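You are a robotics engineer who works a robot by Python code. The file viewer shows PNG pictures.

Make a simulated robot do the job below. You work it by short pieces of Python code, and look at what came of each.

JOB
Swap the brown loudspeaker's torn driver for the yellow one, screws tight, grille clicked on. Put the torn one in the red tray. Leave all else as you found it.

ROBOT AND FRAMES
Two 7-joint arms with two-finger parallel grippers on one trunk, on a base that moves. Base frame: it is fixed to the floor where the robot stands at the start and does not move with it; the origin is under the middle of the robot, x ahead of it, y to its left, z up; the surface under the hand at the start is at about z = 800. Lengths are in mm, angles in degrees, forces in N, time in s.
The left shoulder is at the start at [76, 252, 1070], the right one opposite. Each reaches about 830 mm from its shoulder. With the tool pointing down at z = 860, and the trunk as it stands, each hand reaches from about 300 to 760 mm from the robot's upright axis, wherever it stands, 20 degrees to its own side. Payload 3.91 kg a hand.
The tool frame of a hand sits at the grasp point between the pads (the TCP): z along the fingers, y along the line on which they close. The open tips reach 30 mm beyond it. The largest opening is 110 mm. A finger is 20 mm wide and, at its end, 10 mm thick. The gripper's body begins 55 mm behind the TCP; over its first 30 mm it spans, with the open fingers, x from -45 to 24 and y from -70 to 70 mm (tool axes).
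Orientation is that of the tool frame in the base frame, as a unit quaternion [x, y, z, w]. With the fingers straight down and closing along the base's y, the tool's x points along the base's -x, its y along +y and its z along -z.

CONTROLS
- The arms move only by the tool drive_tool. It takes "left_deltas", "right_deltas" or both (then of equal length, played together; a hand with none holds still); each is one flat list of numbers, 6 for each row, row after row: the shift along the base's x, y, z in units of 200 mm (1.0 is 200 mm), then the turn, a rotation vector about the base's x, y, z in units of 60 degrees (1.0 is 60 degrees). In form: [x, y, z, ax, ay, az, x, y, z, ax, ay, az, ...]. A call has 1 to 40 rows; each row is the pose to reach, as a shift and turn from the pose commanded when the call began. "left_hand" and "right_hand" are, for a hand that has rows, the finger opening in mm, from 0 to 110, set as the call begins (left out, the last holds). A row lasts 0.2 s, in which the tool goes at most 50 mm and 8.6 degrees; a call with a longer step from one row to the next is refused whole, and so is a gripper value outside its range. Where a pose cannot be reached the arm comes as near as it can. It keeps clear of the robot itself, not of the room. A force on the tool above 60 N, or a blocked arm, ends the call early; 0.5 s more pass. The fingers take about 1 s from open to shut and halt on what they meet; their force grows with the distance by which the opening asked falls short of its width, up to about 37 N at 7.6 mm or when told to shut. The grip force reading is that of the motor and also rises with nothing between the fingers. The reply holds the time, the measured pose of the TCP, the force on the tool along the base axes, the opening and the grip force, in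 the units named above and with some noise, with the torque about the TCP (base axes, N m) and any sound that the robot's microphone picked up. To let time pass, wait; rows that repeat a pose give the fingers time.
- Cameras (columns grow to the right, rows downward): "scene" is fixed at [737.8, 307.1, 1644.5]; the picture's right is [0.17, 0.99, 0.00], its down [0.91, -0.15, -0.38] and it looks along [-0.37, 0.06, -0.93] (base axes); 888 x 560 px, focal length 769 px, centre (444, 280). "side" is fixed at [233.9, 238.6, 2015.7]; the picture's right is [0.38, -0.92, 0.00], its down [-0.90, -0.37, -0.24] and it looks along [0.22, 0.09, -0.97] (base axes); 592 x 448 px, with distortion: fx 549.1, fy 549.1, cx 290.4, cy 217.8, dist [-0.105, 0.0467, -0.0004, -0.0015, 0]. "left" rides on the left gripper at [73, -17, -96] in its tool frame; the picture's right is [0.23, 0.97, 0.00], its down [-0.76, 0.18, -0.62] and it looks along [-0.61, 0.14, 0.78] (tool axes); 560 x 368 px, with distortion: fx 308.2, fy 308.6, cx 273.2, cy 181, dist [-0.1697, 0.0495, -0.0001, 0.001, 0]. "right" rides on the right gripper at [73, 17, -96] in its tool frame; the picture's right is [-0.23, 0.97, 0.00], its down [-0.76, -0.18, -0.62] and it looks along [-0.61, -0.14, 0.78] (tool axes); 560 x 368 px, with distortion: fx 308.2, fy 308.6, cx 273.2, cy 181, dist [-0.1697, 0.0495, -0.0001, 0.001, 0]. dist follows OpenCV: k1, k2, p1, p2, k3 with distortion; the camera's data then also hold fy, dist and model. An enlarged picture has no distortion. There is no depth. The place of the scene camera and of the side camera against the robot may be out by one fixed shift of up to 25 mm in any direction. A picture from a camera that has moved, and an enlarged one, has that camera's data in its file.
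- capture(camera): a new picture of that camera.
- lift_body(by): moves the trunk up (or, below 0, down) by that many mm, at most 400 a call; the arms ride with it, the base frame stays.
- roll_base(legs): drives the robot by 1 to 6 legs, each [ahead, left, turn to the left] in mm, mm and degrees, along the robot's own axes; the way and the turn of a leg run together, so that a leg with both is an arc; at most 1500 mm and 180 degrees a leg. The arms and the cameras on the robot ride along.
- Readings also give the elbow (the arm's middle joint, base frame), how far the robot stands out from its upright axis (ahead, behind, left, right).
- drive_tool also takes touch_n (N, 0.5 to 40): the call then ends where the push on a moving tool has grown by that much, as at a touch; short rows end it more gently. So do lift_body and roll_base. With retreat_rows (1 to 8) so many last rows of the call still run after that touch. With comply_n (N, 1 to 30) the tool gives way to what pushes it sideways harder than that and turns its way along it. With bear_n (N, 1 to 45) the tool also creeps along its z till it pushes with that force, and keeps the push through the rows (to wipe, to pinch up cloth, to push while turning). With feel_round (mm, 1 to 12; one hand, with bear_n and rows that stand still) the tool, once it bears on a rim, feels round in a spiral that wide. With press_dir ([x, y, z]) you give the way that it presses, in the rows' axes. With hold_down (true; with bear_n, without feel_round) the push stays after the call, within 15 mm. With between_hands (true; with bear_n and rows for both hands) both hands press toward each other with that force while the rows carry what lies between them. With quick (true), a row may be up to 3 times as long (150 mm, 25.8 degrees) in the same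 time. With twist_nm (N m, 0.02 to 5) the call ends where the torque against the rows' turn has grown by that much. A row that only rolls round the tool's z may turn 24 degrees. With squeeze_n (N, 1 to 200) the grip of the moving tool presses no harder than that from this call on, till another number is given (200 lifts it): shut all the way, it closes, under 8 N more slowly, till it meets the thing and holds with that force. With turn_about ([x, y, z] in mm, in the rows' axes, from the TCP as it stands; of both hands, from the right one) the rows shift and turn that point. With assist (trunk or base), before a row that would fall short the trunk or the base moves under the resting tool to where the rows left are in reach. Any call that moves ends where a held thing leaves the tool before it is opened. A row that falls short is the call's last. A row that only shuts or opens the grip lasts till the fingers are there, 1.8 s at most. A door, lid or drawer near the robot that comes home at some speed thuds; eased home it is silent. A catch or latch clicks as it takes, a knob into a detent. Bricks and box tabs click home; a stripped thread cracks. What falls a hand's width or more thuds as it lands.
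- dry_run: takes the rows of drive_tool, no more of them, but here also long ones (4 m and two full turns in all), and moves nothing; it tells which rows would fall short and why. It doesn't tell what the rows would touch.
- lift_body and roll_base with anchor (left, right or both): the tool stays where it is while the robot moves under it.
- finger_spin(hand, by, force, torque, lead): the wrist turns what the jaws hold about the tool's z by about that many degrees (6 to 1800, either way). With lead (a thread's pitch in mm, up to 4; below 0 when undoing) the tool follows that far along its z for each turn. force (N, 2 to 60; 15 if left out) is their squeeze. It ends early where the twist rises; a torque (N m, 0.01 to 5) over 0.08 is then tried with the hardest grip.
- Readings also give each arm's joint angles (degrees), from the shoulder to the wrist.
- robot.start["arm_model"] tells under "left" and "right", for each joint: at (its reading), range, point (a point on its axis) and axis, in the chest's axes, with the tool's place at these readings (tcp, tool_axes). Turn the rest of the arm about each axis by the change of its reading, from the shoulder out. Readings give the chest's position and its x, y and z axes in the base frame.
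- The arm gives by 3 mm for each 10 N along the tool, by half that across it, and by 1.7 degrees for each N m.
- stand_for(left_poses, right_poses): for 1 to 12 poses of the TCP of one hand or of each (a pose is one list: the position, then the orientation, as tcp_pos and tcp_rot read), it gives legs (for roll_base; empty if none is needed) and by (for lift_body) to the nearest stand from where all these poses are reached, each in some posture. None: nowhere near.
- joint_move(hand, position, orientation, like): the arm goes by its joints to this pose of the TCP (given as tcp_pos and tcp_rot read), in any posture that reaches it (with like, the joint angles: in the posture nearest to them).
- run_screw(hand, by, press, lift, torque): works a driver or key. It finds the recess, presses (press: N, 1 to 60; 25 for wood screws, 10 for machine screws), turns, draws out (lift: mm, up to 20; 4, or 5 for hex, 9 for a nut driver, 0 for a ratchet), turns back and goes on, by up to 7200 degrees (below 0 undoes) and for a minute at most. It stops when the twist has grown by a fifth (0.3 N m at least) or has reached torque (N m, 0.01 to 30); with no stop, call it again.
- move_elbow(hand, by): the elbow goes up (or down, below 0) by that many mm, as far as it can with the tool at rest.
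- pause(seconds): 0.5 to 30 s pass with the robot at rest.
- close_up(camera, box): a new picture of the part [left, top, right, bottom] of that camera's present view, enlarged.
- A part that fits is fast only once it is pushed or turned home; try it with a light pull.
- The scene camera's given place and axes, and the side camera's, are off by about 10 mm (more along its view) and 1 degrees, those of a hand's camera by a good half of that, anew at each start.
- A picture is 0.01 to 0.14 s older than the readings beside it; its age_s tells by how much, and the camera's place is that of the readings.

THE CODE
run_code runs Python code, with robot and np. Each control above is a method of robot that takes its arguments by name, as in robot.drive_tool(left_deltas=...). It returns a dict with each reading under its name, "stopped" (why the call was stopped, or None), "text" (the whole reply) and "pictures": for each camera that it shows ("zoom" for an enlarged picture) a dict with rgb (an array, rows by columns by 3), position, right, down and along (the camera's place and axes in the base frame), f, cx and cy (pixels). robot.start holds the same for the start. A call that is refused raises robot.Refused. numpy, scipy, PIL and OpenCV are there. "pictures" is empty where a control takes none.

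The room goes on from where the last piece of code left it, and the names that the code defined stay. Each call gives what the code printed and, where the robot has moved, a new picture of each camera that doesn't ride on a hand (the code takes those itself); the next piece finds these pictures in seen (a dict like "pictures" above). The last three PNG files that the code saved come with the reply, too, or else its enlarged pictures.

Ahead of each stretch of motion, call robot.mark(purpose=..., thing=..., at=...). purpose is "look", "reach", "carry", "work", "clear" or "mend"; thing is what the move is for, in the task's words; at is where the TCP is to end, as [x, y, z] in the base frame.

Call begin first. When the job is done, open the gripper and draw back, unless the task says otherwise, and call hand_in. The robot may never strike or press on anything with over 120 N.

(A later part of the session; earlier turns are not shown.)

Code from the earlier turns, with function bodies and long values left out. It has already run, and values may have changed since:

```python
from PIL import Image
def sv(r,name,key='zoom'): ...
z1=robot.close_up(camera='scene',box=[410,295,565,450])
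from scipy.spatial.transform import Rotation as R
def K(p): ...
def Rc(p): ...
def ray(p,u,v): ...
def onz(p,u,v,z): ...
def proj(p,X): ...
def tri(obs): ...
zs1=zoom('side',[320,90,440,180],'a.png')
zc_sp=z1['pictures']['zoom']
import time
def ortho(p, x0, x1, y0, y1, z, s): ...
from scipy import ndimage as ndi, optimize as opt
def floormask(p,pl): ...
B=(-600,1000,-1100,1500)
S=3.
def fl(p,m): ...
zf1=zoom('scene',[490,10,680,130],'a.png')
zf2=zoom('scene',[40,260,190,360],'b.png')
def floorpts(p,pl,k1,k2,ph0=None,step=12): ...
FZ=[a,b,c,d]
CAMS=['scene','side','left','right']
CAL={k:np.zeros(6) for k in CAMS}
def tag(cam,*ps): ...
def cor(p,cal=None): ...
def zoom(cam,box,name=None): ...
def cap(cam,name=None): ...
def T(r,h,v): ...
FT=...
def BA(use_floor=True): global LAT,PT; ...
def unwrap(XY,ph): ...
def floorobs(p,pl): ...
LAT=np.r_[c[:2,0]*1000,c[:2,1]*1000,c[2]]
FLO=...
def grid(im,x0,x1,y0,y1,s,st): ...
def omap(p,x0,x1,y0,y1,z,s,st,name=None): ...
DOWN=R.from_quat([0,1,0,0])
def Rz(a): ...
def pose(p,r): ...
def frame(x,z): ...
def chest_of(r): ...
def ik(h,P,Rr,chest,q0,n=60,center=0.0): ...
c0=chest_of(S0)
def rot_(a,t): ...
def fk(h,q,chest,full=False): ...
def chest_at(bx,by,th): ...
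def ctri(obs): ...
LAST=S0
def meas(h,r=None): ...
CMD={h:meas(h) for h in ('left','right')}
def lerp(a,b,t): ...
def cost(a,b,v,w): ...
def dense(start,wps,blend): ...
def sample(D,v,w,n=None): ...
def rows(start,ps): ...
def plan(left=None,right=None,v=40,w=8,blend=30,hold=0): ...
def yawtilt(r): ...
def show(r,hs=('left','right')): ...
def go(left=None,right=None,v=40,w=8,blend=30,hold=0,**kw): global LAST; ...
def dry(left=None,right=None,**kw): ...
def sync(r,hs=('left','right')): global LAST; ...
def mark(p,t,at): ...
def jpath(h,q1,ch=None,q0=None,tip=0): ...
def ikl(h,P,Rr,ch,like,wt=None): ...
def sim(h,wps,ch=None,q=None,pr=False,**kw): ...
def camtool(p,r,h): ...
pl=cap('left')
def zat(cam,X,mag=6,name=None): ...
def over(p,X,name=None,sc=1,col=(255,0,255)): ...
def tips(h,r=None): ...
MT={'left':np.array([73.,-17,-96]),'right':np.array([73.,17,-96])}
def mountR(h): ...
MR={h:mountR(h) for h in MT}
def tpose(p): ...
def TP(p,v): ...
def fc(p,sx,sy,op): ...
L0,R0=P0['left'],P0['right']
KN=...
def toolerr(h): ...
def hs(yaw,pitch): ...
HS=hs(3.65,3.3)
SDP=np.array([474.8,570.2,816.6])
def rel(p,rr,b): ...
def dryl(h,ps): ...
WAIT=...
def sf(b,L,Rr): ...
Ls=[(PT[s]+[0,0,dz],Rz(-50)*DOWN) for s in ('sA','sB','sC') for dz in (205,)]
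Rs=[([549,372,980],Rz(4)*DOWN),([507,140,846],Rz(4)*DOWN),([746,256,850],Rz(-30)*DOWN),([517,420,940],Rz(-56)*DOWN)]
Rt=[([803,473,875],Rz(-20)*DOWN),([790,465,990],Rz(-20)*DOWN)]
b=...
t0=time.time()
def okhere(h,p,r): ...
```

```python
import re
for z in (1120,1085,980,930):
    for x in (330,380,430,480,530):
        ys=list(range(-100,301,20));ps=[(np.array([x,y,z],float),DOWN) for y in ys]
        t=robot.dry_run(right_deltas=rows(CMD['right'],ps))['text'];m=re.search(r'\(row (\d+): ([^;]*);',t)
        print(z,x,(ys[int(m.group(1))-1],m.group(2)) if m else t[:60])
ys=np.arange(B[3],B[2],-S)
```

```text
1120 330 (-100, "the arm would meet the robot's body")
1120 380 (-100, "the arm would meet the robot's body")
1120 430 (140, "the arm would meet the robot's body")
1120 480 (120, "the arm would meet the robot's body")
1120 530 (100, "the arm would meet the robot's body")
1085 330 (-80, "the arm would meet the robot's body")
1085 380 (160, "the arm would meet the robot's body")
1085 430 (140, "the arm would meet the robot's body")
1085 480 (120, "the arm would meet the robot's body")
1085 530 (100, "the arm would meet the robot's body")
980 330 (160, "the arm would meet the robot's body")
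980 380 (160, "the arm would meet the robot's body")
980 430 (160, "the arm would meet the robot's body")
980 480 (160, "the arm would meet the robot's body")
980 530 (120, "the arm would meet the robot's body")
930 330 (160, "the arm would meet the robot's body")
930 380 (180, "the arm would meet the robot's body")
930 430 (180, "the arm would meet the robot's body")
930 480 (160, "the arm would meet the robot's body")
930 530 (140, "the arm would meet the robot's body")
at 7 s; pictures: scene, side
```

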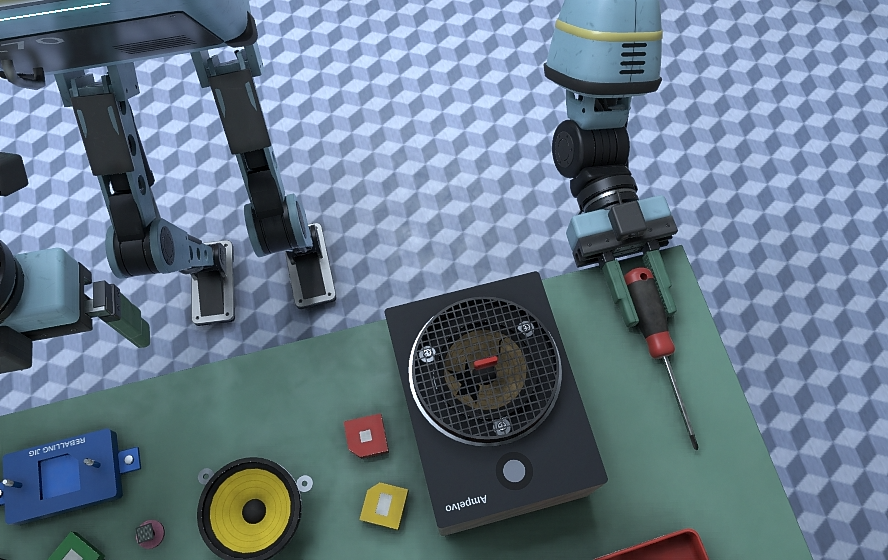

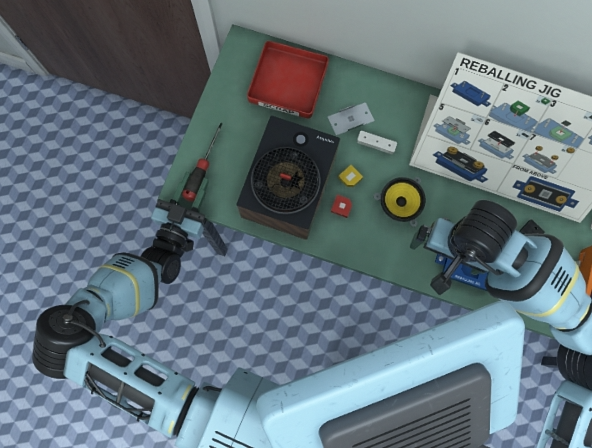

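```python
BASE=(95,325,4.3)
UP=SDP+[0,10,130]
q1,e,mg,el=ik('left',UP,HS,c0,LAST['left_joint angles'],40);print(q1,e)
for W,yw in (([430,430,1125],-20),):
    q,e,el=ikl('left',np.array(W),Rz(yw)*DOWN,c0,[145,60,-80,105,120,-100,20],[3,1,1,1,1,1,1]);print(q.round(),e,el);jpath('left',q,q0=[48,108,-61,117,116,40,-22],tip=175)
far=rel(PT['sA']+[0,0,205],Rz(-50)*DOWN,BASE)
for mid in ([560,580,860],[600,560,870],[580,620,850],[560,560,900]):
    print(mid);dryl('left',[(SDP+[0,0,20],HS),(np.array(mid,float),HS),(np.array(W,float),Rz(-20)*DOWN),far])
    sim('left',[(SDP+[0,0,20],HS),(np.array(mid,float),HS),(np.array(W,float),Rz(-20)*DOWN)])
```

```text
[ 51.16 111.51 -60.11 114.95 113.05  41.37 -13.11] 0.0043449608925657385
[ 170.   68. -107.   98.  112. -115.   12.] 0.322443738825426 [ 182.69  550.37 1174.56]
[466. 554. 891.] [ 0.98  0.04 -0.17] el [  69.  576. 1147.] [638. 562. 861.]
[484. 535. 879.] [ 0.96 -0.06 -0.28] el [  62.  581. 1122.] [652. 525. 830.]
[501. 507. 873.] [ 0.91 -0.18 -0.37] el [  65.  584. 1098.] [661. 476. 808.]
[516. 475. 876.] [ 0.83 -0.31 -0.46] el [  76.  586. 1079.] [662. 421. 795.]
[525. 443. 887.] [ 0.73 -0.42 -0.54] el [  94.  585. 1066.] [652. 370. 792.]
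[528. 416. 907.] [ 0.6  -0.5  -0.63] el [ 117.  583. 1063.] [632. 329. 797.]
[523. 398. 935.] [ 0.45 -0.52 -0.73] el [ 140.  580. 1069.] [603. 307. 808.]
[512. 391. 969.] [ 0.31 -0.47 -0.82] el [ 161.  575. 1084.] [567. 308. 825.]
[ 493.  395. 1012.] [ 0.19 -0.36 -0.91] el [ 177.  568. 1108.] [527. 332. 852.]
[ 467.  410. 1064.] [ 0.09 -0.2  -0.98] el [ 185.  560. 1139.] [482. 375. 893.]
[ 430.  430. 1124.] [ 0. -0. -1.] el [ 183.  550. 1174.] [430. 430. 949.]
[560, 580, 860]
left hand would fall short: row 4 (row 4: joint 2 at its end (1 is at the shoulder); short by 163.0 mm and 13.0 degrees; no clear posture reaches the last pose from here; it does with the base 71.0 mm ahead and -71.0 to the left; with assist the robot looks for a place from which the rows are in reach)
  sim end [ 28. 147.  -1.  98. 147. -80. -16.] 0.0 [ 123.  433. 1345.]
[600, 560, 870]
left hand would fall short: row 4 (row 4: joint 2 at its end (1 is at the shoulder); short by 164.0 mm and 13.0 degrees; no clear posture reaches the last pose from here; it does with the base 71.0 mm ahead and -71.0 to the left; with assist the robot looks for a place from which the rows are in reach)
  sim end [ 28. 147.  -1.  98. 147. -80. -16.] 0.0 [ 123.  433. 1345.]
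[580, 620, 850]
left hand would fall short: row 4 (row 4: joint 2 at its end (1 is at the shoulder); short by 164.0 mm and 13.0 degrees; no clear posture reaches the last pose from here; it does with the base 71.0 mm ahead and -71.0 to the left; with assist the robot looks for a place from which the rows are in reach)
  sim end [ 28. 147.  -1.  98. 147. -80. -16.] 0.0 [ 123.  433. 1345.]
[560, 560, 900]
left hand would fall short: row 4 (row 4: joint 2 at its end (1 is at the shoulder); short by 164.0 mm and 13.0 degrees; no clear posture reaches the last pose from here; it does with the base 71.0 mm ahead and -71.0 to the left; with assist the robot looks for a place from which the rows are in reach)
  sim end [ 28. 147.  -1.  98. 147. -80. -16.] 0.0 [ 123.  433. 1345.]
at 7 s; pictures: scene, side
```

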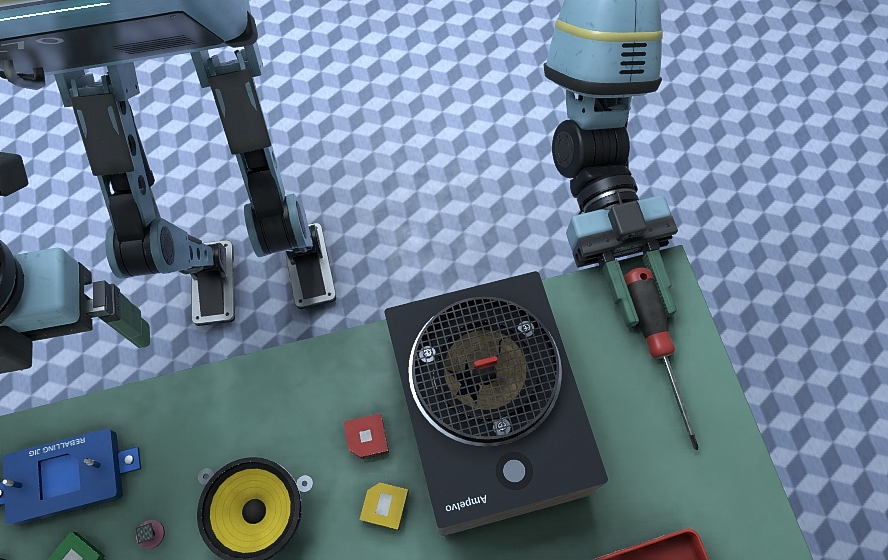

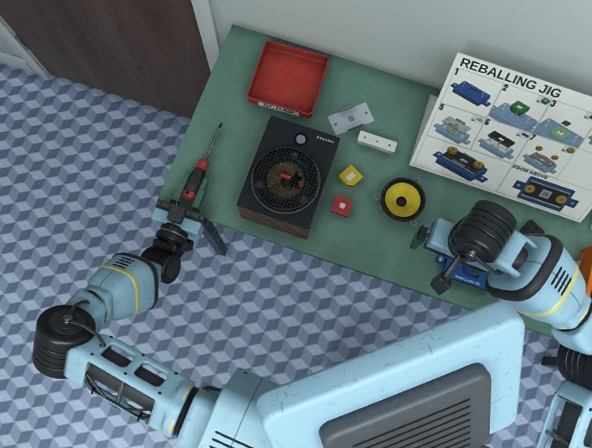

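```python
UP=SDP+[0,0,70]
q1,e,mg,el=ik('left',UP,HS,c0,LAST['left_joint angles'],40);print(q1,e)
for W,rr in (([470,520,1050],hs(5,15)),([470,470,1060],hs(0,30))):
    q,e,el=ikl('left',np.array(W),rr,c0,[100,65,-75,115,130,-10,-50],[1,1,1,1,1,1,1]);print(q.round(),e,el);jpath('left',q,q0=q1,tip=175)
for q in ([95,60,-60,115,130,-20,-60],[110,60,-75,115,130,-30,-40],[100,70,-65,112,125,-20,-50]):
    print(q);jpath('left',np.array(q),q0=q1,tip=175)
```

```text
[ 48.89 103.35 -62.79 111.89 111.17  45.94 -17.35] 0.0003859008549767787
[137. 111. -95. 129.  48. -35.  45.] 0.01755488163083586 [  -8.39  573.72 1043.84]
[475. 570. 886.] [ 1.    0.06 -0.06] el [  75.  582. 1121.] [649. 581. 876.]
[484. 544. 905.] [ 1.   -0.05 -0.08] el [  64.  581. 1123.] [658. 535. 891.]
[489. 522. 923.] [ 0.98 -0.14 -0.11] el [  53.  581. 1122.] [661. 497. 904.]
[490. 504. 938.] [ 0.97 -0.21 -0.14] el [  41.  580. 1119.] [659. 467. 913.]
[489. 492. 952.] [ 0.95 -0.25 -0.18] el [  30.  579. 1114.] [655. 448. 920.]
[487. 485. 965.] [ 0.94 -0.26 -0.23] el [  19.  579. 1107.] [651. 439. 926.]
[484. 483. 979.] [ 0.93 -0.24 -0.26] el [  10.  578. 1098.] [648. 441. 933.]
[482. 487. 993.] [ 0.94 -0.19 -0.29] el [   2.  577. 1086.] [646. 453. 942.]
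[ 479.  495. 1009.] [ 0.95 -0.12 -0.3 ] el [  -4.  576. 1073.] [645. 474. 956.]
[ 475.  506. 1027.] [ 0.96 -0.03 -0.29] el [  -7.  575. 1059.] [643. 502. 977.]
[ 470.  520. 1049.] [ 0.96  0.08 -0.26] el [  -8.  574. 1043.] [ 638.  535. 1004.]
[112. 104. -65. 130.  70. -48.  37.] 0.010467039882046586 [  24.61  580.91 1090.92]
[475. 570. 886.] [ 1.    0.06 -0.06] el [  75.  582. 1121.] [649. 581. 876.]
[490. 539. 902.] [ 0.99 -0.05 -0.1 ] el [  69.  582. 1121.] [664. 530. 884.]
[500. 511. 918.] [ 0.98 -0.15 -0.14] el [  63.  582. 1120.] [671. 485. 893.]
[505. 487. 935.] [ 0.95 -0.23 -0.19] el [  57.  581. 1119.] [672. 447. 901.]
[506. 468. 951.] [ 0.93 -0.29 -0.25] el [  51.  581. 1116.] [668. 418. 908.]
[504. 454. 967.] [ 0.9  -0.31 -0.31] el [  46.  581. 1113.] [662. 400. 913.]
[501. 447. 983.] [ 0.88 -0.31 -0.37] el [  41.  581. 1110.] [655. 393. 918.]
[496. 445. 999.] [ 0.87 -0.27 -0.42] el [  36.  581. 1106.] [647. 398. 925.]
[ 489.  449. 1017.] [ 0.86 -0.2  -0.47] el [  32.  581. 1101.] [640. 413. 936.]
[ 481.  457. 1037.] [ 0.86 -0.11 -0.49] el [  28.  581. 1096.] [632. 438. 951.]
[ 470.  470. 1059.] [ 0.87 -0.   -0.5 ] el [  25.  581. 1090.] [622. 470. 972.]
[95, 60, -60, 115, 130, -20, -60]
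[475. 570. 886.] [ 1.    0.06 -0.06] el [  75.  582. 1121.] [649. 581. 876.]
[497. 540. 877.] [ 1.    0.01 -0.09] el [  80.  585. 1098.] [671. 542. 861.]
[519. 505. 874.] [ 0.99 -0.07 -0.12] el [  89.  586. 1075.] [693. 493. 854.]
[540. 464. 878.] [ 0.98 -0.16 -0.13] el [ 101.  585. 1055.] [711. 436. 855.]
[558. 420. 888.] [ 0.95 -0.27 -0.13] el [ 117.  582. 1037.] [725. 373. 864.]
[572. 373. 904.] [ 0.91 -0.39 -0.12] el [ 136.  577. 1021.] [732. 305. 882.]
[581. 324. 925.] [ 0.86 -0.51 -0.11] el [ 156.  571. 1009.] [731. 236. 907.]
[583. 275. 952.] [ 0.78 -0.63 -0.08] el [ 179.  562. 1000.] [719. 166. 937.]
[578. 227. 981.] [ 0.67 -0.74 -0.06] el [203. 552. 995.] [696.  98. 971.]
[ 565.  181. 1013.] [ 0.55 -0.83 -0.04] el [227. 540. 994.] [ 662.   36. 1005.]
[ 545.  139. 1044.] [ 0.41 -0.91 -0.04] el [252. 527. 997.] [ 617.  -20. 1038.]
[110, 60, -75, 115, 130, -30, -40]
[475. 570. 886.] [ 1.    0.06 -0.06] el [  75.  582. 1121.] [649. 581. 876.]
[496. 540. 874.] [ 0.99  0.01 -0.11] el [  79.  585. 1097.] [670. 541. 855.]
[517. 503. 868.] [ 0.99 -0.08 -0.15] el [  88.  586. 1075.] [690. 489. 842.]
[538. 459. 869.] [ 0.97 -0.19 -0.17] el [ 101.  585. 1055.] [707. 426. 839.]
[555. 410. 878.] [ 0.93 -0.31 -0.19] el [ 119.  582. 1038.] [718. 356. 846.]
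[568. 359. 894.] [ 0.87 -0.45 -0.19] el [ 140.  577. 1025.] [721. 281. 861.]
[574. 306. 915.] [ 0.79 -0.58 -0.19] el [ 164.  570. 1017.] [712. 205. 882.]
[571. 254. 941.] [ 0.69 -0.7  -0.19] el [ 189.  562. 1014.] [692. 131. 908.]
[561. 204. 968.] [ 0.56 -0.81 -0.2 ] el [ 215.  551. 1017.] [659.  63. 934.]
[543. 159. 996.] [ 0.41 -0.89 -0.22] el [ 241.  539. 1024.] [615.   4. 958.]
[ 517.  119. 1022.] [ 0.25 -0.93 -0.26] el [ 266.  525. 1037.] [561. -44. 977.]
[100, 70, -65, 112, 125, -20, -50]
[475. 570. 886.] [ 1.    0.06 -0.06] el [  75.  582. 1121.] [649. 581. 876.]
[495. 548. 882.] [ 1.    0.02 -0.09] el [  77.  584. 1103.] [669. 551. 867.]
[515. 521. 883.] [ 0.99 -0.05 -0.11] el [  83.  585. 1086.] [689. 513. 863.]
[535. 491. 888.] [ 0.98 -0.12 -0.13] el [  92.  585. 1070.] [707. 469. 865.]
[553. 457. 898.] [ 0.97 -0.21 -0.14] el [ 104.  584. 1055.] [722. 420. 873.]
[569. 421. 913.] [ 0.94 -0.31 -0.15] el [ 118.  582. 1044.] [733. 367. 887.]
[580. 384. 931.] [ 0.9  -0.41 -0.14] el [ 134.  579. 1034.] [738. 311. 906.]
[587. 345. 954.] [ 0.85 -0.52 -0.14] el [ 152.  575. 1028.] [735. 255. 929.]
[589. 306. 979.] [ 0.78 -0.62 -0.14] el [ 171.  569. 1025.] [725. 198. 955.]
[ 586.  268. 1006.] [ 0.69 -0.71 -0.14] el [ 191.  563. 1025.] [707. 144. 982.]
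[ 577.  231. 1034.] [ 0.6  -0.79 -0.15] el [ 211.  555. 1029.] [ 681.   93. 1008.]
at 7 s; pictures: none, as the robot has not moved
```

```python
Wr=SDP-190*HS.apply([0,0,1])
u=Wr-[76.6,251.6,1069];u/=np.linalg.norm(u)
W2=(np.array([470,300,1060.]),Rz(-40)*DOWN);far=(np.array([430,60,1115.]),Rz(-50)*DOWN)
for ang,dw in ((15,[0,0,10]),(25,[0,-20,20]),(35,[0,-40,30]),(25,[20,-40,20])):
    rr=R.from_rotvec(-u*np.radians(ang))*HS;p=Wr+dw+190*rr.apply([0,0,1]);print(ang,p,rr.apply([0,0,1]),'cam',p+rr.apply(MT['left']))
    c=[(SDP+[0,0,12],HS),(p,rr)]
    sim('left',c);sim('left',c+[(np.array([480,400,1020.]),hs(0,10)),W2,far])
    dryl('left',c+[(np.array([480,400,1020.]),hs(0,10)),W2,far])
```

```text
15 [470.27 597.63 857.5 ] [0.97 0.21 0.11] cam [389.83 552.3  778.08]
  sim end [ 48.  95. -66. 105. 113.  60. -13.] 0.0 [  88.  586. 1073.]
  sim end [-24. 147.  90.  99. 123. -97.  28.] 74.4 [ 321.  408. 1234.]
left hand would fall short: row 4, 5 (row 4: joint 2, 5 at its end (1 is at the shoulder); short by 79.0 mm and 63.0 degrees; the last pose is in reach with the trunk moved by -50.0 mm; with assist the robot looks for a place from which the rows are in reach)
25 [462.07 597.26 885.32] [0.93 0.31 0.2 ] cam [396.5  538.22 801.36]
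  sim end [ 49.  96. -66. 110. 119.  69. -13.] 0.0 [  86.  586. 1079.]
  sim end [-24. 147.  90.  99. 123. -97.  28.] 74.4 [ 321.  408. 1234.]
left hand would fall short: row 4, 5 (row 4: joint 2, 5 at its end (1 is at the shoulder); short by 79.0 mm and 63.0 degrees; the last pose is in reach with the trunk moved by -50.0 mm; with assist the robot looks for a place from which the rows are in reach)
35 [449.98 597.27 910.28] [0.87 0.42 0.28] cam [400.92 525.76 824.76]
  sim end [ 50.  96. -66. 114. 124.  77. -13.] 0.0 [  85.  585. 1082.]
  sim end [-24. 147.  90.  99. 123. -97.  28.] 74.4 [ 321.  408. 1234.]
left hand would fall short: row 4, 5 (row 4: joint 2, 5 at its end (1 is at the shoulder); short by 78.0 mm and 63.0 degrees; the last pose is in reach with the trunk moved by -50.0 mm; with assist the robot looks for a place from which the rows are in reach)
25 [482.07 577.26 885.32] [0.93 0.31 0.2 ] cam [416.5  518.22 801.36]
  sim end [ 50.  93. -63. 110. 121.  67. -19.] 0.0 [  93.  585. 1061.]
  sim end [-24. 147.  90.  99. 123. -97.  28.] 74.4 [ 321.  408. 1234.]
left hand would fall short: row 4, 5 (row 4: joint 2, 5 at its end (1 is at the shoulder); short by 79.0 mm and 63.0 degrees; the last pose is in reach with the trunk moved by -50.0 mm; with assist the robot looks for a place from which the rows are in reach)
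at 7 s; pictures: scene, side
```

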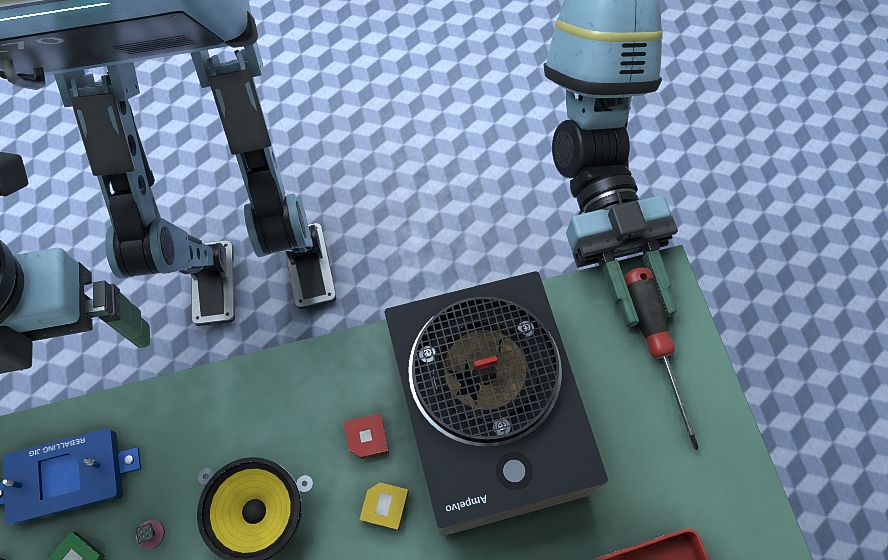

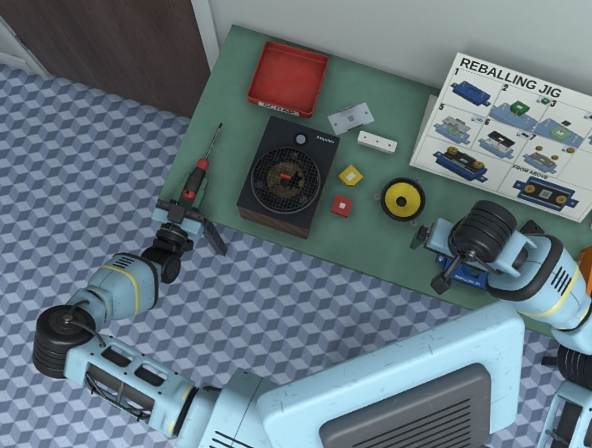

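```python
chB=chest_at(*BASE)
UP=SDP+[10,0,150]
q1=np.array(LAST['left_joint angles'])
for t in np.linspace(0,1,8): q1,e,mg,el=ik('left',SDP+(UP-SDP)*t,HS,c0,q1,40)
print(q1,e)
for W,rr in (([540,640,1110],Rz(-40)*DOWN),([560,640,1110],Rz(-30)*R.from_euler('y',-25,degrees=True)*DOWN)):
    q,e,mg,el=ik('left',np.array(W),rr,chB,[150,45,-88,105,115,-100,10],60,.5);print(q.round(),e,mg,el);jpath('left',q,chB,q0=q1,tip=175)
```

```text
[ 52.68 112.25 -57.29 116.68 117.66  38.23 -16.82] 0.00208553026392561
[ 153.   52.  -91.  101.  114. -109.    9.] 0.0002163349666011456 6.003812349732769 [ 330.97  837.74 1188.32]
[536. 930. 967.] [ 0.99  0.14 -0.06] el [ 107.  897. 1171.] [709. 954. 957.]
[557. 903. 941.] [ 0.98  0.03 -0.17] el [ 106.  906. 1135.] [729. 909. 911.]
[579. 864. 925.] [ 0.95 -0.12 -0.27] el [ 117.  912. 1102.] [746. 843. 877.]
[599. 816. 920.] [ 0.89 -0.29 -0.36] el [ 138.  915. 1075.] [755. 766. 857.]
[613. 764. 926.] [ 0.78 -0.45 -0.44] el [ 167.  915. 1058.] [749. 686. 848.]
[618. 716. 940.] [ 0.63 -0.56 -0.53] el [ 202.  912. 1052.] [728. 617. 847.]
[613. 676. 961.] [ 0.46 -0.62 -0.64] el [ 238.  904. 1059.] [694. 568. 850.]
[602. 648. 987.] [ 0.3  -0.59 -0.75] el [ 272.  893. 1077.] [654. 546. 855.]
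[ 585.  634. 1020.] [ 0.16 -0.46 -0.87] el [ 301.  879. 1106.] [612. 553. 867.]
[ 565.  633. 1060.] [ 0.06 -0.26 -0.96] el [ 321.  860. 1144.] [575. 587. 891.]
[ 540.  640. 1110.] [ 0.  0. -1.] el [ 331.  838. 1188.] [540. 640. 935.]
[138.  62. -71. 111. 102. -94.  19.] 0.00011067795964715438 20.828223408412384 [ 303.77  873.25 1130.11]
[536. 930. 967.] [ 0.99  0.14 -0.06] el [ 107.  897. 1171.] [709. 954. 957.]
[558. 898. 955.] [ 0.99  0.02 -0.14] el [ 105.  904. 1141.] [731. 901. 930.]
[578. 858. 950.] [ 0.97 -0.12 -0.22] el [ 112.  910. 1113.] [748. 838. 912.]
[595. 816. 954.] [ 0.92 -0.26 -0.29] el [ 127.  914. 1090.] [757. 770. 904.]
[607. 772. 964.] [ 0.85 -0.39 -0.36] el [ 148.  916. 1072.] [755. 704. 901.]
[612. 732. 979.] [ 0.75 -0.5  -0.43] el [ 173.  915. 1061.] [744. 645. 903.]
[611. 697. 998.] [ 0.65 -0.55 -0.53] el [ 202.  912. 1058.] [724. 600. 906.]
[ 604.  669. 1020.] [ 0.54 -0.56 -0.63] el [ 232.  906. 1064.] [699. 572. 910.]
[ 593.  651. 1046.] [ 0.46 -0.5  -0.74] el [ 260.  898. 1079.] [673. 564. 917.]
[ 578.  642. 1075.] [ 0.4  -0.38 -0.84] el [ 284.  887. 1101.] [647. 575. 929.]
[ 560.  640. 1110.] [ 0.37 -0.21 -0.91] el [ 304.  873. 1130.] [624. 603. 951.]
at 7 s; pictures: none, as the robot has not moved
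```

```python
UP=SDP+[10,0,165]
mark('carry','screwdriver',[536,930,982])
r=go(left=[(SDP+[-3,0,40],HS),(UP,HS)])
r=sync(robot.roll_base(legs=[[108,320,4.1]]));print(r['robot x, y, heading'],r['chest position'],r['stands out'])
toolerr('left');toolerr('right')
pR1=cap('right','a.png');pL1=cap('left','b.png')
```

```text
t 8.6 stopped: None {"left joints allow a turn about the tool's z of": [180.0, -250.0]}
left [487.5, 570.7, 980.5] yaw 4.6 z(0.996 0.068 -0.061) F [0.2, -0.3, -1.3] T [0.03, 0.02, 0.01] open 32.6 grip 37.0 q [52, 114, -55, 117, 119, 37, -16] el [54.0, 568.0, 1182.0]
t 11.8 stopped: None {}
left [537.0, 927.2, 979.7] yaw 9.5 z(0.988 0.141 -0.060) F [0.0, 0.8, -0.3] T [-0.01, 0.03, 0.0] open 32.6 grip 37.1 q [52, 114, -55, 117, 119, 37, -16] el [106.0, 889.0, 1180.0]
right [591.6, 391.7, 1047.5] yaw 4.5 z(0.000 -0.002 -1.000) F [-0.4, 0.6, 0.1] T [-0.02, 0.0, 0.03] open 109.9 grip 0.1 q [130, 3, -70, 78, -86, 111, -103] el [518.0, 113.0, 1127.0]
[96.3, 320.5, 4.8] [156.3, 325.9, 1081.2] [543.0, 310.0, 642.0, 317.0]
left camera-derived TCP [538.62 928.84 980.26] minus reading [1.62 1.64 0.56] [-0.01 -0.03  0.21] minus cmd [1.62 1.64 0.56] [-0.01 -0.03  0.21]
right camera-derived TCP [ 590.86  389.06 1048.12] minus reading [-0.74 -2.64  0.62] [ 0.11 -0.09  0.02] minus cmd [-0.74 -2.64  0.62] [ 0.11 -0.09  0.02]
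at 12 s; pictures: scene, side, a.png, b.png
```

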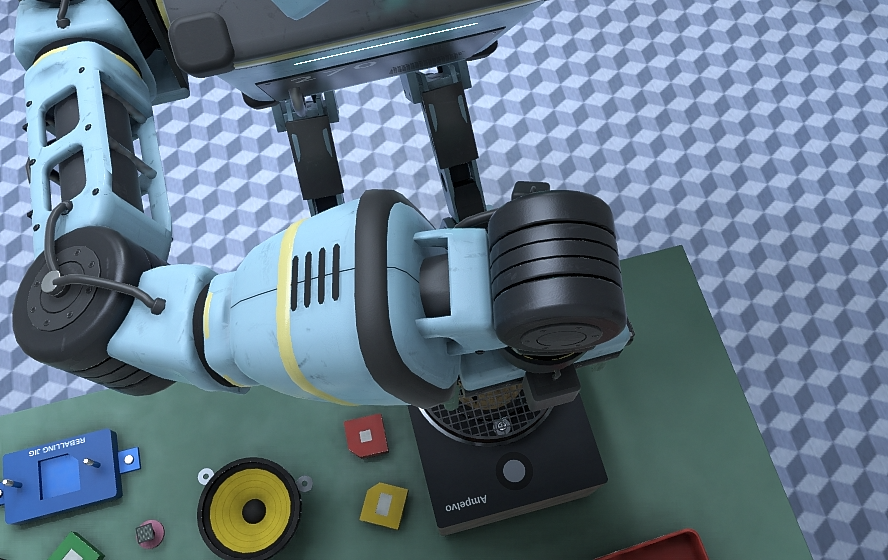

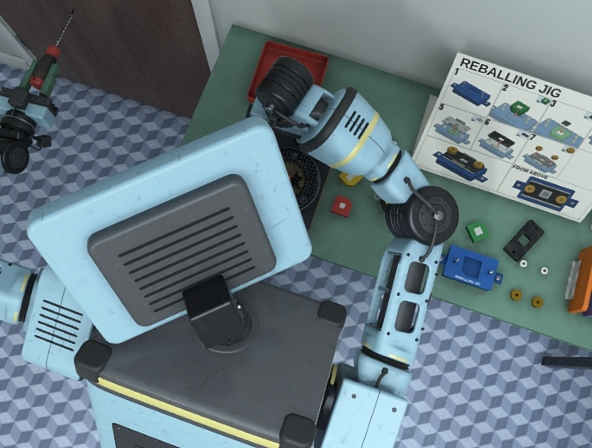

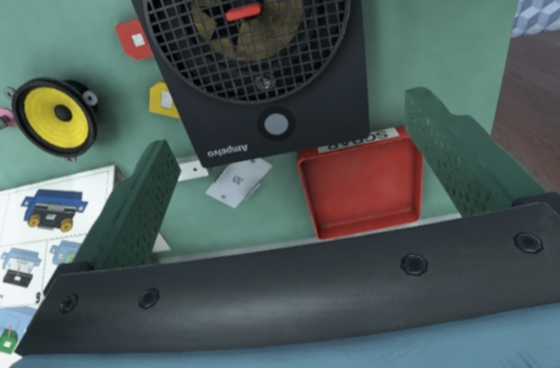

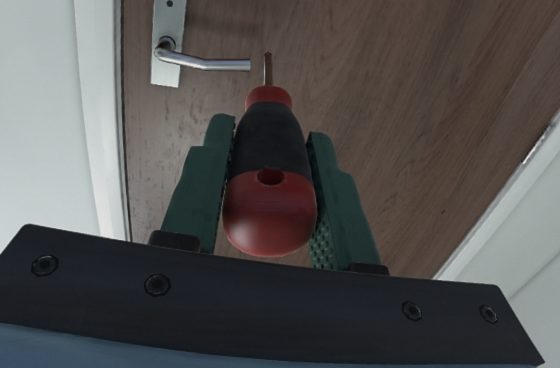

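```python
def tiles(cam,Xs,mag=6,name='a.png',extra=None,cols=2):
    zs=[zat(cam,X,mag) for X in Xs];ims=[over(z,np.array(Xs if extra is None else extra)) for z in zs]
    while len(ims)%cols: ims.append(ims[0]*0)
    Image.fromarray(np.vstack([np.hstack(ims[i:i+cols]) for i in range(0,len(ims),cols)])).save(name);return zs
ZR=tiles('right',[PT[k] for k in ('tab','sC','tweet','red','ear2')]+[np.array([745,256,816.])])
zoom('left',[222,35,315,96],'b.png');
```

```text
at 12 s; pictures: a.png, b.png
```

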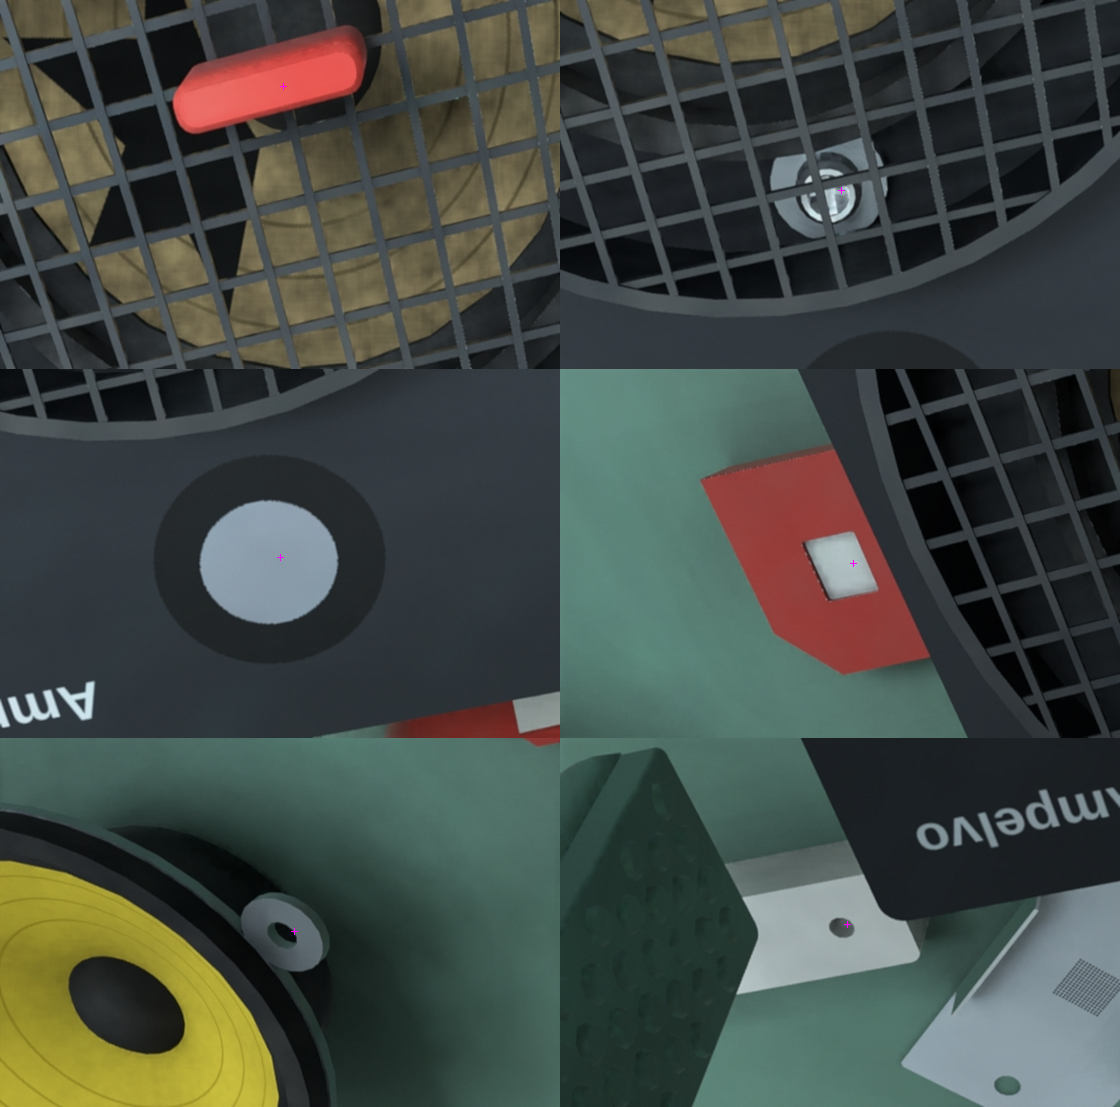

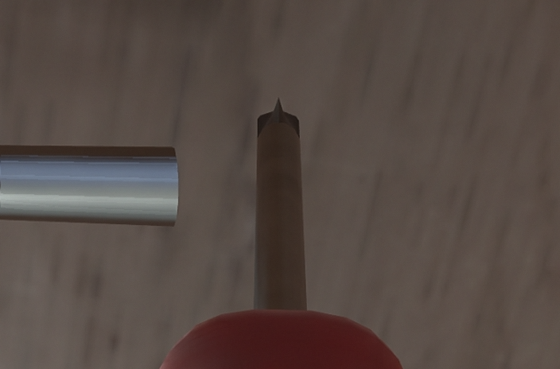

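```python
STOP={}
def skey(p): return (p['cam'],)+tuple(np.round(p['position'],1))+tuple(np.round(p['right'],3))
def cor(p,cal=None,stop=None):
    c=(cal or CAL)[p['cam']]; M=Rc(p); q=dict(p);pos=np.array(p['position'],float)
    s=(STOP if stop is None else stop).get(skey(p))
    if s is not None:
        P=pos-M.T@MR[p['cam']]@MT[p['cam']];dR=R.from_rotvec(np.radians(s[3:])).as_matrix()
        pos=P+s[:3]+dR@(pos-P);M=M@dR.T
    q['position']=pos+M.T@c[:3]
    q['right'],q['down'],q['along']=R.from_rotvec(np.radians(c[3:])).as_matrix()@M; return q
def tpose(p,stop=None):
    h=p['cam'];O=Rc(p).T@MR[h];P=p['position']-O@MT[h];O=R.from_matrix(O)
    s=(STOP if stop is None else stop).get(skey(p))
    if s is not None: P=P+s[:3];O=R.from_rotvec(np.radians(s[3:]))*O
    return P,O
def fc(p,sx,sy,op): return (p,np.array([9.8*sx,sy*(op/2+1),29.7]))
KN=[(zf1,670,381,fc(L0,-1,1,110)),(zf1,643,301,fc(L0,1,1,110)),(zf1,123,474,fc(L0,-1,-1,110)),(zf2,576,493,fc(R0,-1,1,110)),
(FZ[0],308,139,fc(L0,1,-1,110)),(FZ[0],316,350,fc(L0,-1,-1,110)),(FZ[1],825-560,81,fc(L0,1,1,110)),(FZ[1],733-560,257,fc(L0,-1,1,110)),
(FZ[2],314,434-369,fc(R0,1,-1,110)),(FZ[2],408,617-369,fc(R0,-1,-1,110)),(FZ[3],735-560,460-369,fc(R0,1,1,110)),(FZ[3],724-560,667-369,fc(R0,-1,1,110)),
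(zA_old,299,297,fc(pl,-1,-1,55.8))] if False else [k[:3]+(f,) for k,f in zip(KN,[fc(L0,-1,1,110),fc(L0,1,1,110),fc(L0,-1,-1,110),fc(R0,-1,1,110),fc(L0,1,-1,110),fc(L0,-1,-1,110),fc(L0,1,1,110),fc(L0,-1,1,110),fc(R0,1,-1,110),fc(R0,-1,-1,110),fc(R0,1,1,110),fc(R0,-1,1,110),fc(pl,-1,-1,55.8),fc(pl,1,-1,55.8),fc(pl,1,1,55.8),fc(pl,1,1,55.8),fc(pl,-1,-1,55.8),fc(pl,1,-1,55.8),fc(pl,1,1,55.8),fc(pl,-1,1,55.8)])]
def BA(use_floor=True,sp=1.0,sr=.15,verbose=True):
    global LAT,PT
    names=list(FT); X0=[tri([(cor(p),u,v) for p,u,v in FT[n]])[0] for n in names]
    keys=list(dict.fromkeys([skey(p) for n in names for p,u,v in FT[n] if p['cam'] in MT]+[skey(k[3][0]) for k in KN]))
    ns=30+6*len(keys)
    x0=np.r_[np.concatenate([CAL[k] for k in CAMS]),LAT,np.ravel([STOP.get(k,np.zeros(6)) for k in keys]),np.ravel(X0)]
    def res(x,split=False):
        cal={k:x[6*i:6*i+6] for i,k in enumerate(CAMS)};L=x[24:30];Xs=x[ns:].reshape(-1,3);o={}
        st=dict(zip(keys,x[30:ns].reshape(-1,6)));cc={}
        def C(p):
            if id(p) not in cc: cc[id(p)]=cor(p,cal,st)
            return cc[id(p)]
        for k in CAMS: o['pr'+k]=cal[k]/(np.array([15,15,20,1,1,1]) if k in CAMS[:2] else np.array([5,5,7,.6,.6,.6]))
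        o['lat']=(L-LAT)/10;o['stops']=(x[30:ns].reshape(-1,6)/[sp,sp,sp,sr,sr,sr]).ravel()
        for i,kn in enumerate(KN):
            p,u,v,(hp,tv)=kn[:4];P,O=tpose(hp,st);X=P+O.apply(tv);q=C(p);mm=((X-q['position'])@q['along'])/q['f']
            o['kn%d'%i]=(proj(q,X)[0]-[u,v])*mm/0.35
        for n,X in zip(names,Xs):
            e=[]
            for p,u,v in FT[n]:
                q=C(p);mm=((X-q['position'])@q['along'])/q['f'];e+=list((proj(q,X)[0]-[u,v])*mm/np.hypot(0.15,.8*mm))
            o[n]=np.array(e)
        for i,(p,n,ab) in enumerate(FLO):
            q=C(p);d=n@Rc(q);XY=(q['position']-d*(q['position'][2]/d[:,2:3]))[:,:2]
            e=np.c_[XY@L[:2]/1000+L[4],XY@L[2:4]/1000+L[5]]-ab
            o['fl%d'%i]=e.ravel()*68/(1.2 if not split else 1)
        return o if split else np.concatenate(list(o.values()))
    s=opt.least_squares(res,x0,loss='soft_l1',f_scale=2,x_scale='jac',max_nfev=15)
    for i,k in enumerate(CAMS): CAL[k]=s.x[6*i:6*i+6].copy()
    STOP.update(zip(keys,s.x[30:ns].reshape(-1,6)))
    LAT=s.x[24:30].copy();PT=dict(zip(names,s.x[ns:].reshape(-1,3)))
    sd=np.sqrt(np.diag(np.linalg.pinv(s.jac.T@s.jac)))
    for i,k in enumerate(CAMS): print(k,CAL[k],sd[6*i:6*i+6])
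    for k in keys: print(k[0],np.array(k[1:4]),STOP[k])
    print({k:round(float(np.sqrt((v**2).mean())),2) for k,v in res(s.x,True).items() if np.sqrt((v**2).mean())>.7})
    print({k:np.round(v,1).tolist() for k,v in PT.items()})
FT['tab'].append((ZR[0],270,91));FT['sC'].append((ZR[1],830-560,194));FT['tweet']=[(z1['pictures']['zoom'],0,0)][:0]+FT['tweet']+[(ZR[2],269,562-369)]
FT['red'].append((ZR[3],841-560,566-369));FT['ear2'].append((ZR[4],282,934-738));FT['hole1']=[(zs1,220,238),(ZR[5],842-560,928-738)]
t0=time.time();BA();print(time.time()-t0)
def zmatch(p1,p2,x0,x1,y0,y1,zs,s=.2):
    o=[]
    for z in zs:
        a,b=[ortho(cor(p),x0,x1,y0,y1,z,s).astype(float).mean(2) for p in (p1,p2)]
        a-=ndi.gaussian_filter(a,8);b-=ndi.gaussian_filter(b,8);o.append(np.corrcoef(a.ravel(),b.ravel())[0,1])
    return zs[int(np.argmax(o))],max(o)
print(zmatch(zc_sp,ZR[0],558,572,358,390,np.arange(912,930,.5)))
```

```text
scene [ 1.12  6.35 23.87  0.37  0.37 -1.38] [0.79 0.65 1.21 0.03 0.04 0.1 ]
side [ 4.39  7.68  4.37  0.01 -0.19  0.66] [0.98 0.94 1.45 0.03 0.04 0.1 ]
left [ 1.42 -1.49  0.19  0.13 -0.12 -0.75] [0.38 0.4  0.39 0.15 0.13 0.12]
right [-5.13  2.19  2.56  0.32 -0.03  0.  ] [0.45 0.41 0.42 0.14 0.14 0.12]
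right [ 516.6  400.3 1144. ] [-0.04  0.72 -0.83  0.11  0.02  0.02]
right [ 424.2   47.9 1142.6] [-0.3   0.45  0.5  -0.1  -0.03  0.02]
left [ 259.4  481.  1141.7] [ 0.69 -1.06  1.01  0.02 -0.   -0.02]
left [360.5 549.3 782.7] [-0.3  -0.16 -0.35  0.03 -0.03 -0.06]
{'prscene': 0.79, 'kn16': 1.01, 'kn19': 0.7, 'sdtip': 0.72}
{'tab': [549.1, 372.5, 935.7], 'sA': [524.2, 322.1, 911.2], 'sB': [517.0, 420.0, 911.2], 'sC': [605.6, 376.7, 912.1], 'red': [571.6, 243.7, 813.1], 'ear1': [587.6, 84.7, 844.0], 'ear2': [612.8, 180.1, 844.2], 'hole3': [748.5, 196.0, 816.7], 'sdtip': [649.1, 582.3, 805.1], 'sdhole': [459.3, 573.2, 829.5], 'tweet': [646.9, 379.3, 904.3], 'hole1': [745.9, 255.8, 814.2]}
7.434777736663818
(np.float64(920.5), np.float64(0.2602574657975528))
at 12 s; pictures: none, as the robot has not moved
```

```python
CMD['right']=tpose(ZR[0]);print(CMD['right'][0])
RG=Rz(-85.7)*DOWN;TAB=np.array([549.1,372.7,953.])
mark('reach','grille',TAB)
r=go(right=[(TAB+[0,0,20],RG)],right_hand=22)
toolerr('right')
cap('right','b.png')
ZR2=tiles('right',[PT[k] for k in ('tab','sC','sA','sB')],mag=5,extra=np.r_[[PT[k] for k in ('tab','sC','sA','sB')]])
```

```text
[ 590.82  389.78 1047.29]
t 15.0 stopped: None {"right joints allow a turn about the tool's z of": [200.0, -160.0]}
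right [548.4, 372.7, 974.1] yaw -85.9 z(0.001 0.001 -1.000) F [-0.9, -0.1, 0.5] T [-0.01, 0.02, -0.03] open 22.2 grip 0.1 q [135, 11, -89, 96, -77, 92, -4] el [518.0, 66.0, 1143.0]
right camera-derived TCP [546.41 371.95 972.84] minus reading [-1.99 -0.75 -1.26] [-0.03  0.1   0.12] minus cmd [-2.69 -0.75 -0.16] [ 0.05  0.03 -0.13]
at 15 s; pictures: scene, side, b.png, a.png
```

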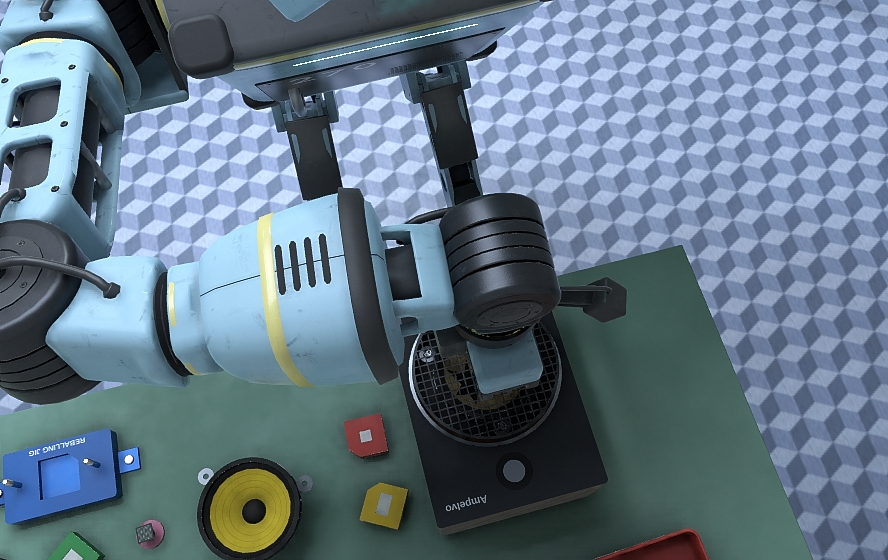

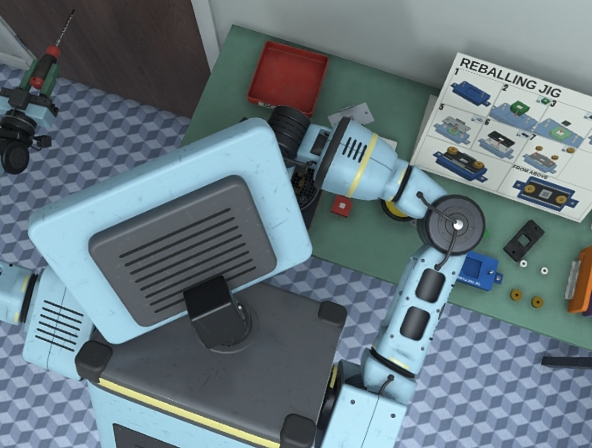

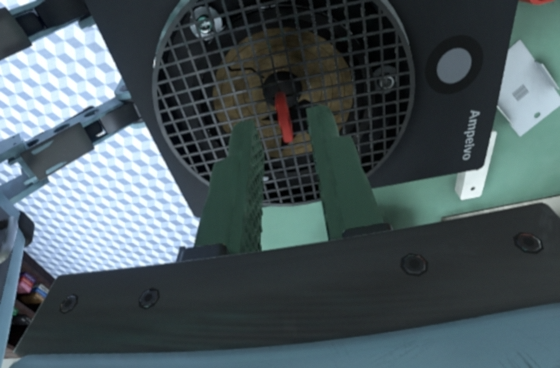

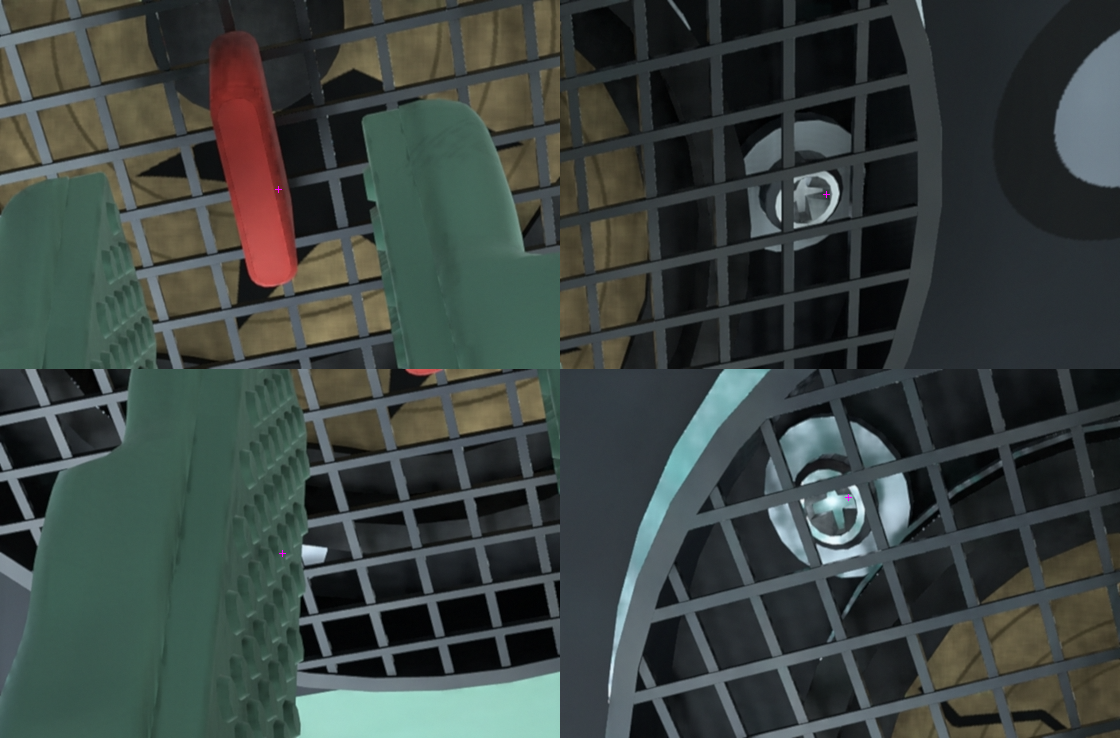

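```python
FT['tab'].append((ZR2[0],256,192));FT['sC'].append((ZR2[1],807-560,197));FT['sB'].append((ZR2[3],834-560,510-369))
ZR2b=tiles('right',[PT[k] for k in ('tweet','hole3')],mag=5,name='c.png');pR2=cap('right')
r=go(right=[(TAB+[.3,0,0],RG)],v=15)
r=go(right=[(TAB+[.3,0,0],RG)],right_hand=0)
mark('work','grille',TAB+[0,0,12])
r=go(right=[(TAB+[.3,0,12],RG)],v=3,touch_n=25)
print(r['text'].split('\n')[-3:])
cap('right','a.png');zoom('scene',[385,270,615,540],'b.png');
```

```text
t 16.0 stopped: None {"right joints allow a turn about the tool's z of": [200.0, -160.0]}
right [548.3, 373.3, 953.6] yaw -85.7 z(0.000 0.000 -1.000) F [0.2, 0.3, -0.6] T [0.0, 0.03, 0.0] open 22.2 grip 0.0 q [134, 11, -91, 97, -78, 90, -4] el [517.0, 65.0, 1136.0]
t 16.6 stopped: None {'left_mean force': [-0.08, 0.16, -1.05], 'right_mean force': [0.47, 0.19, 0.14], "right joints allow a turn about the tool's z of": [200.0, -160.0]}
right [548.6, 373.3, 953.7] yaw -85.7 z(0.001 0.001 -1.000) F [0.8, -0.4, 0.3] T [0.0, -0.03, -0.02] open 3.8 grip 37.4 q [134, 11, -91, 97, -78, 90, -4] el [517.0, 65.0, 1136.0]
t 18.4 stopped: None {"right joints allow a turn about the tool's z of": [200.0, -160.0], 'heard': 'pop'}
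right [548.5, 371.8, 967.0] yaw -85.7 z(0.000 0.000 -1.000) F [-1.0, 0.3, -0.2] T [0.0, -0.02, -0.03] open 3.8 grip 37.3 q [135, 11, -90, 96, -77, 91, -5] el [518.0, 66.0, 1143.0]
['chest position: [155.0, 324.1, 1079.4]', 'chest axes: [[0.847, 0.065, -0.5277], [-0.0765, 0.9971, 0.0], [0.5261, 0.0404, 0.8494]]', 'heard: pop']
at 18 s; pictures: scene, side, c.png, a.png, b.png
```

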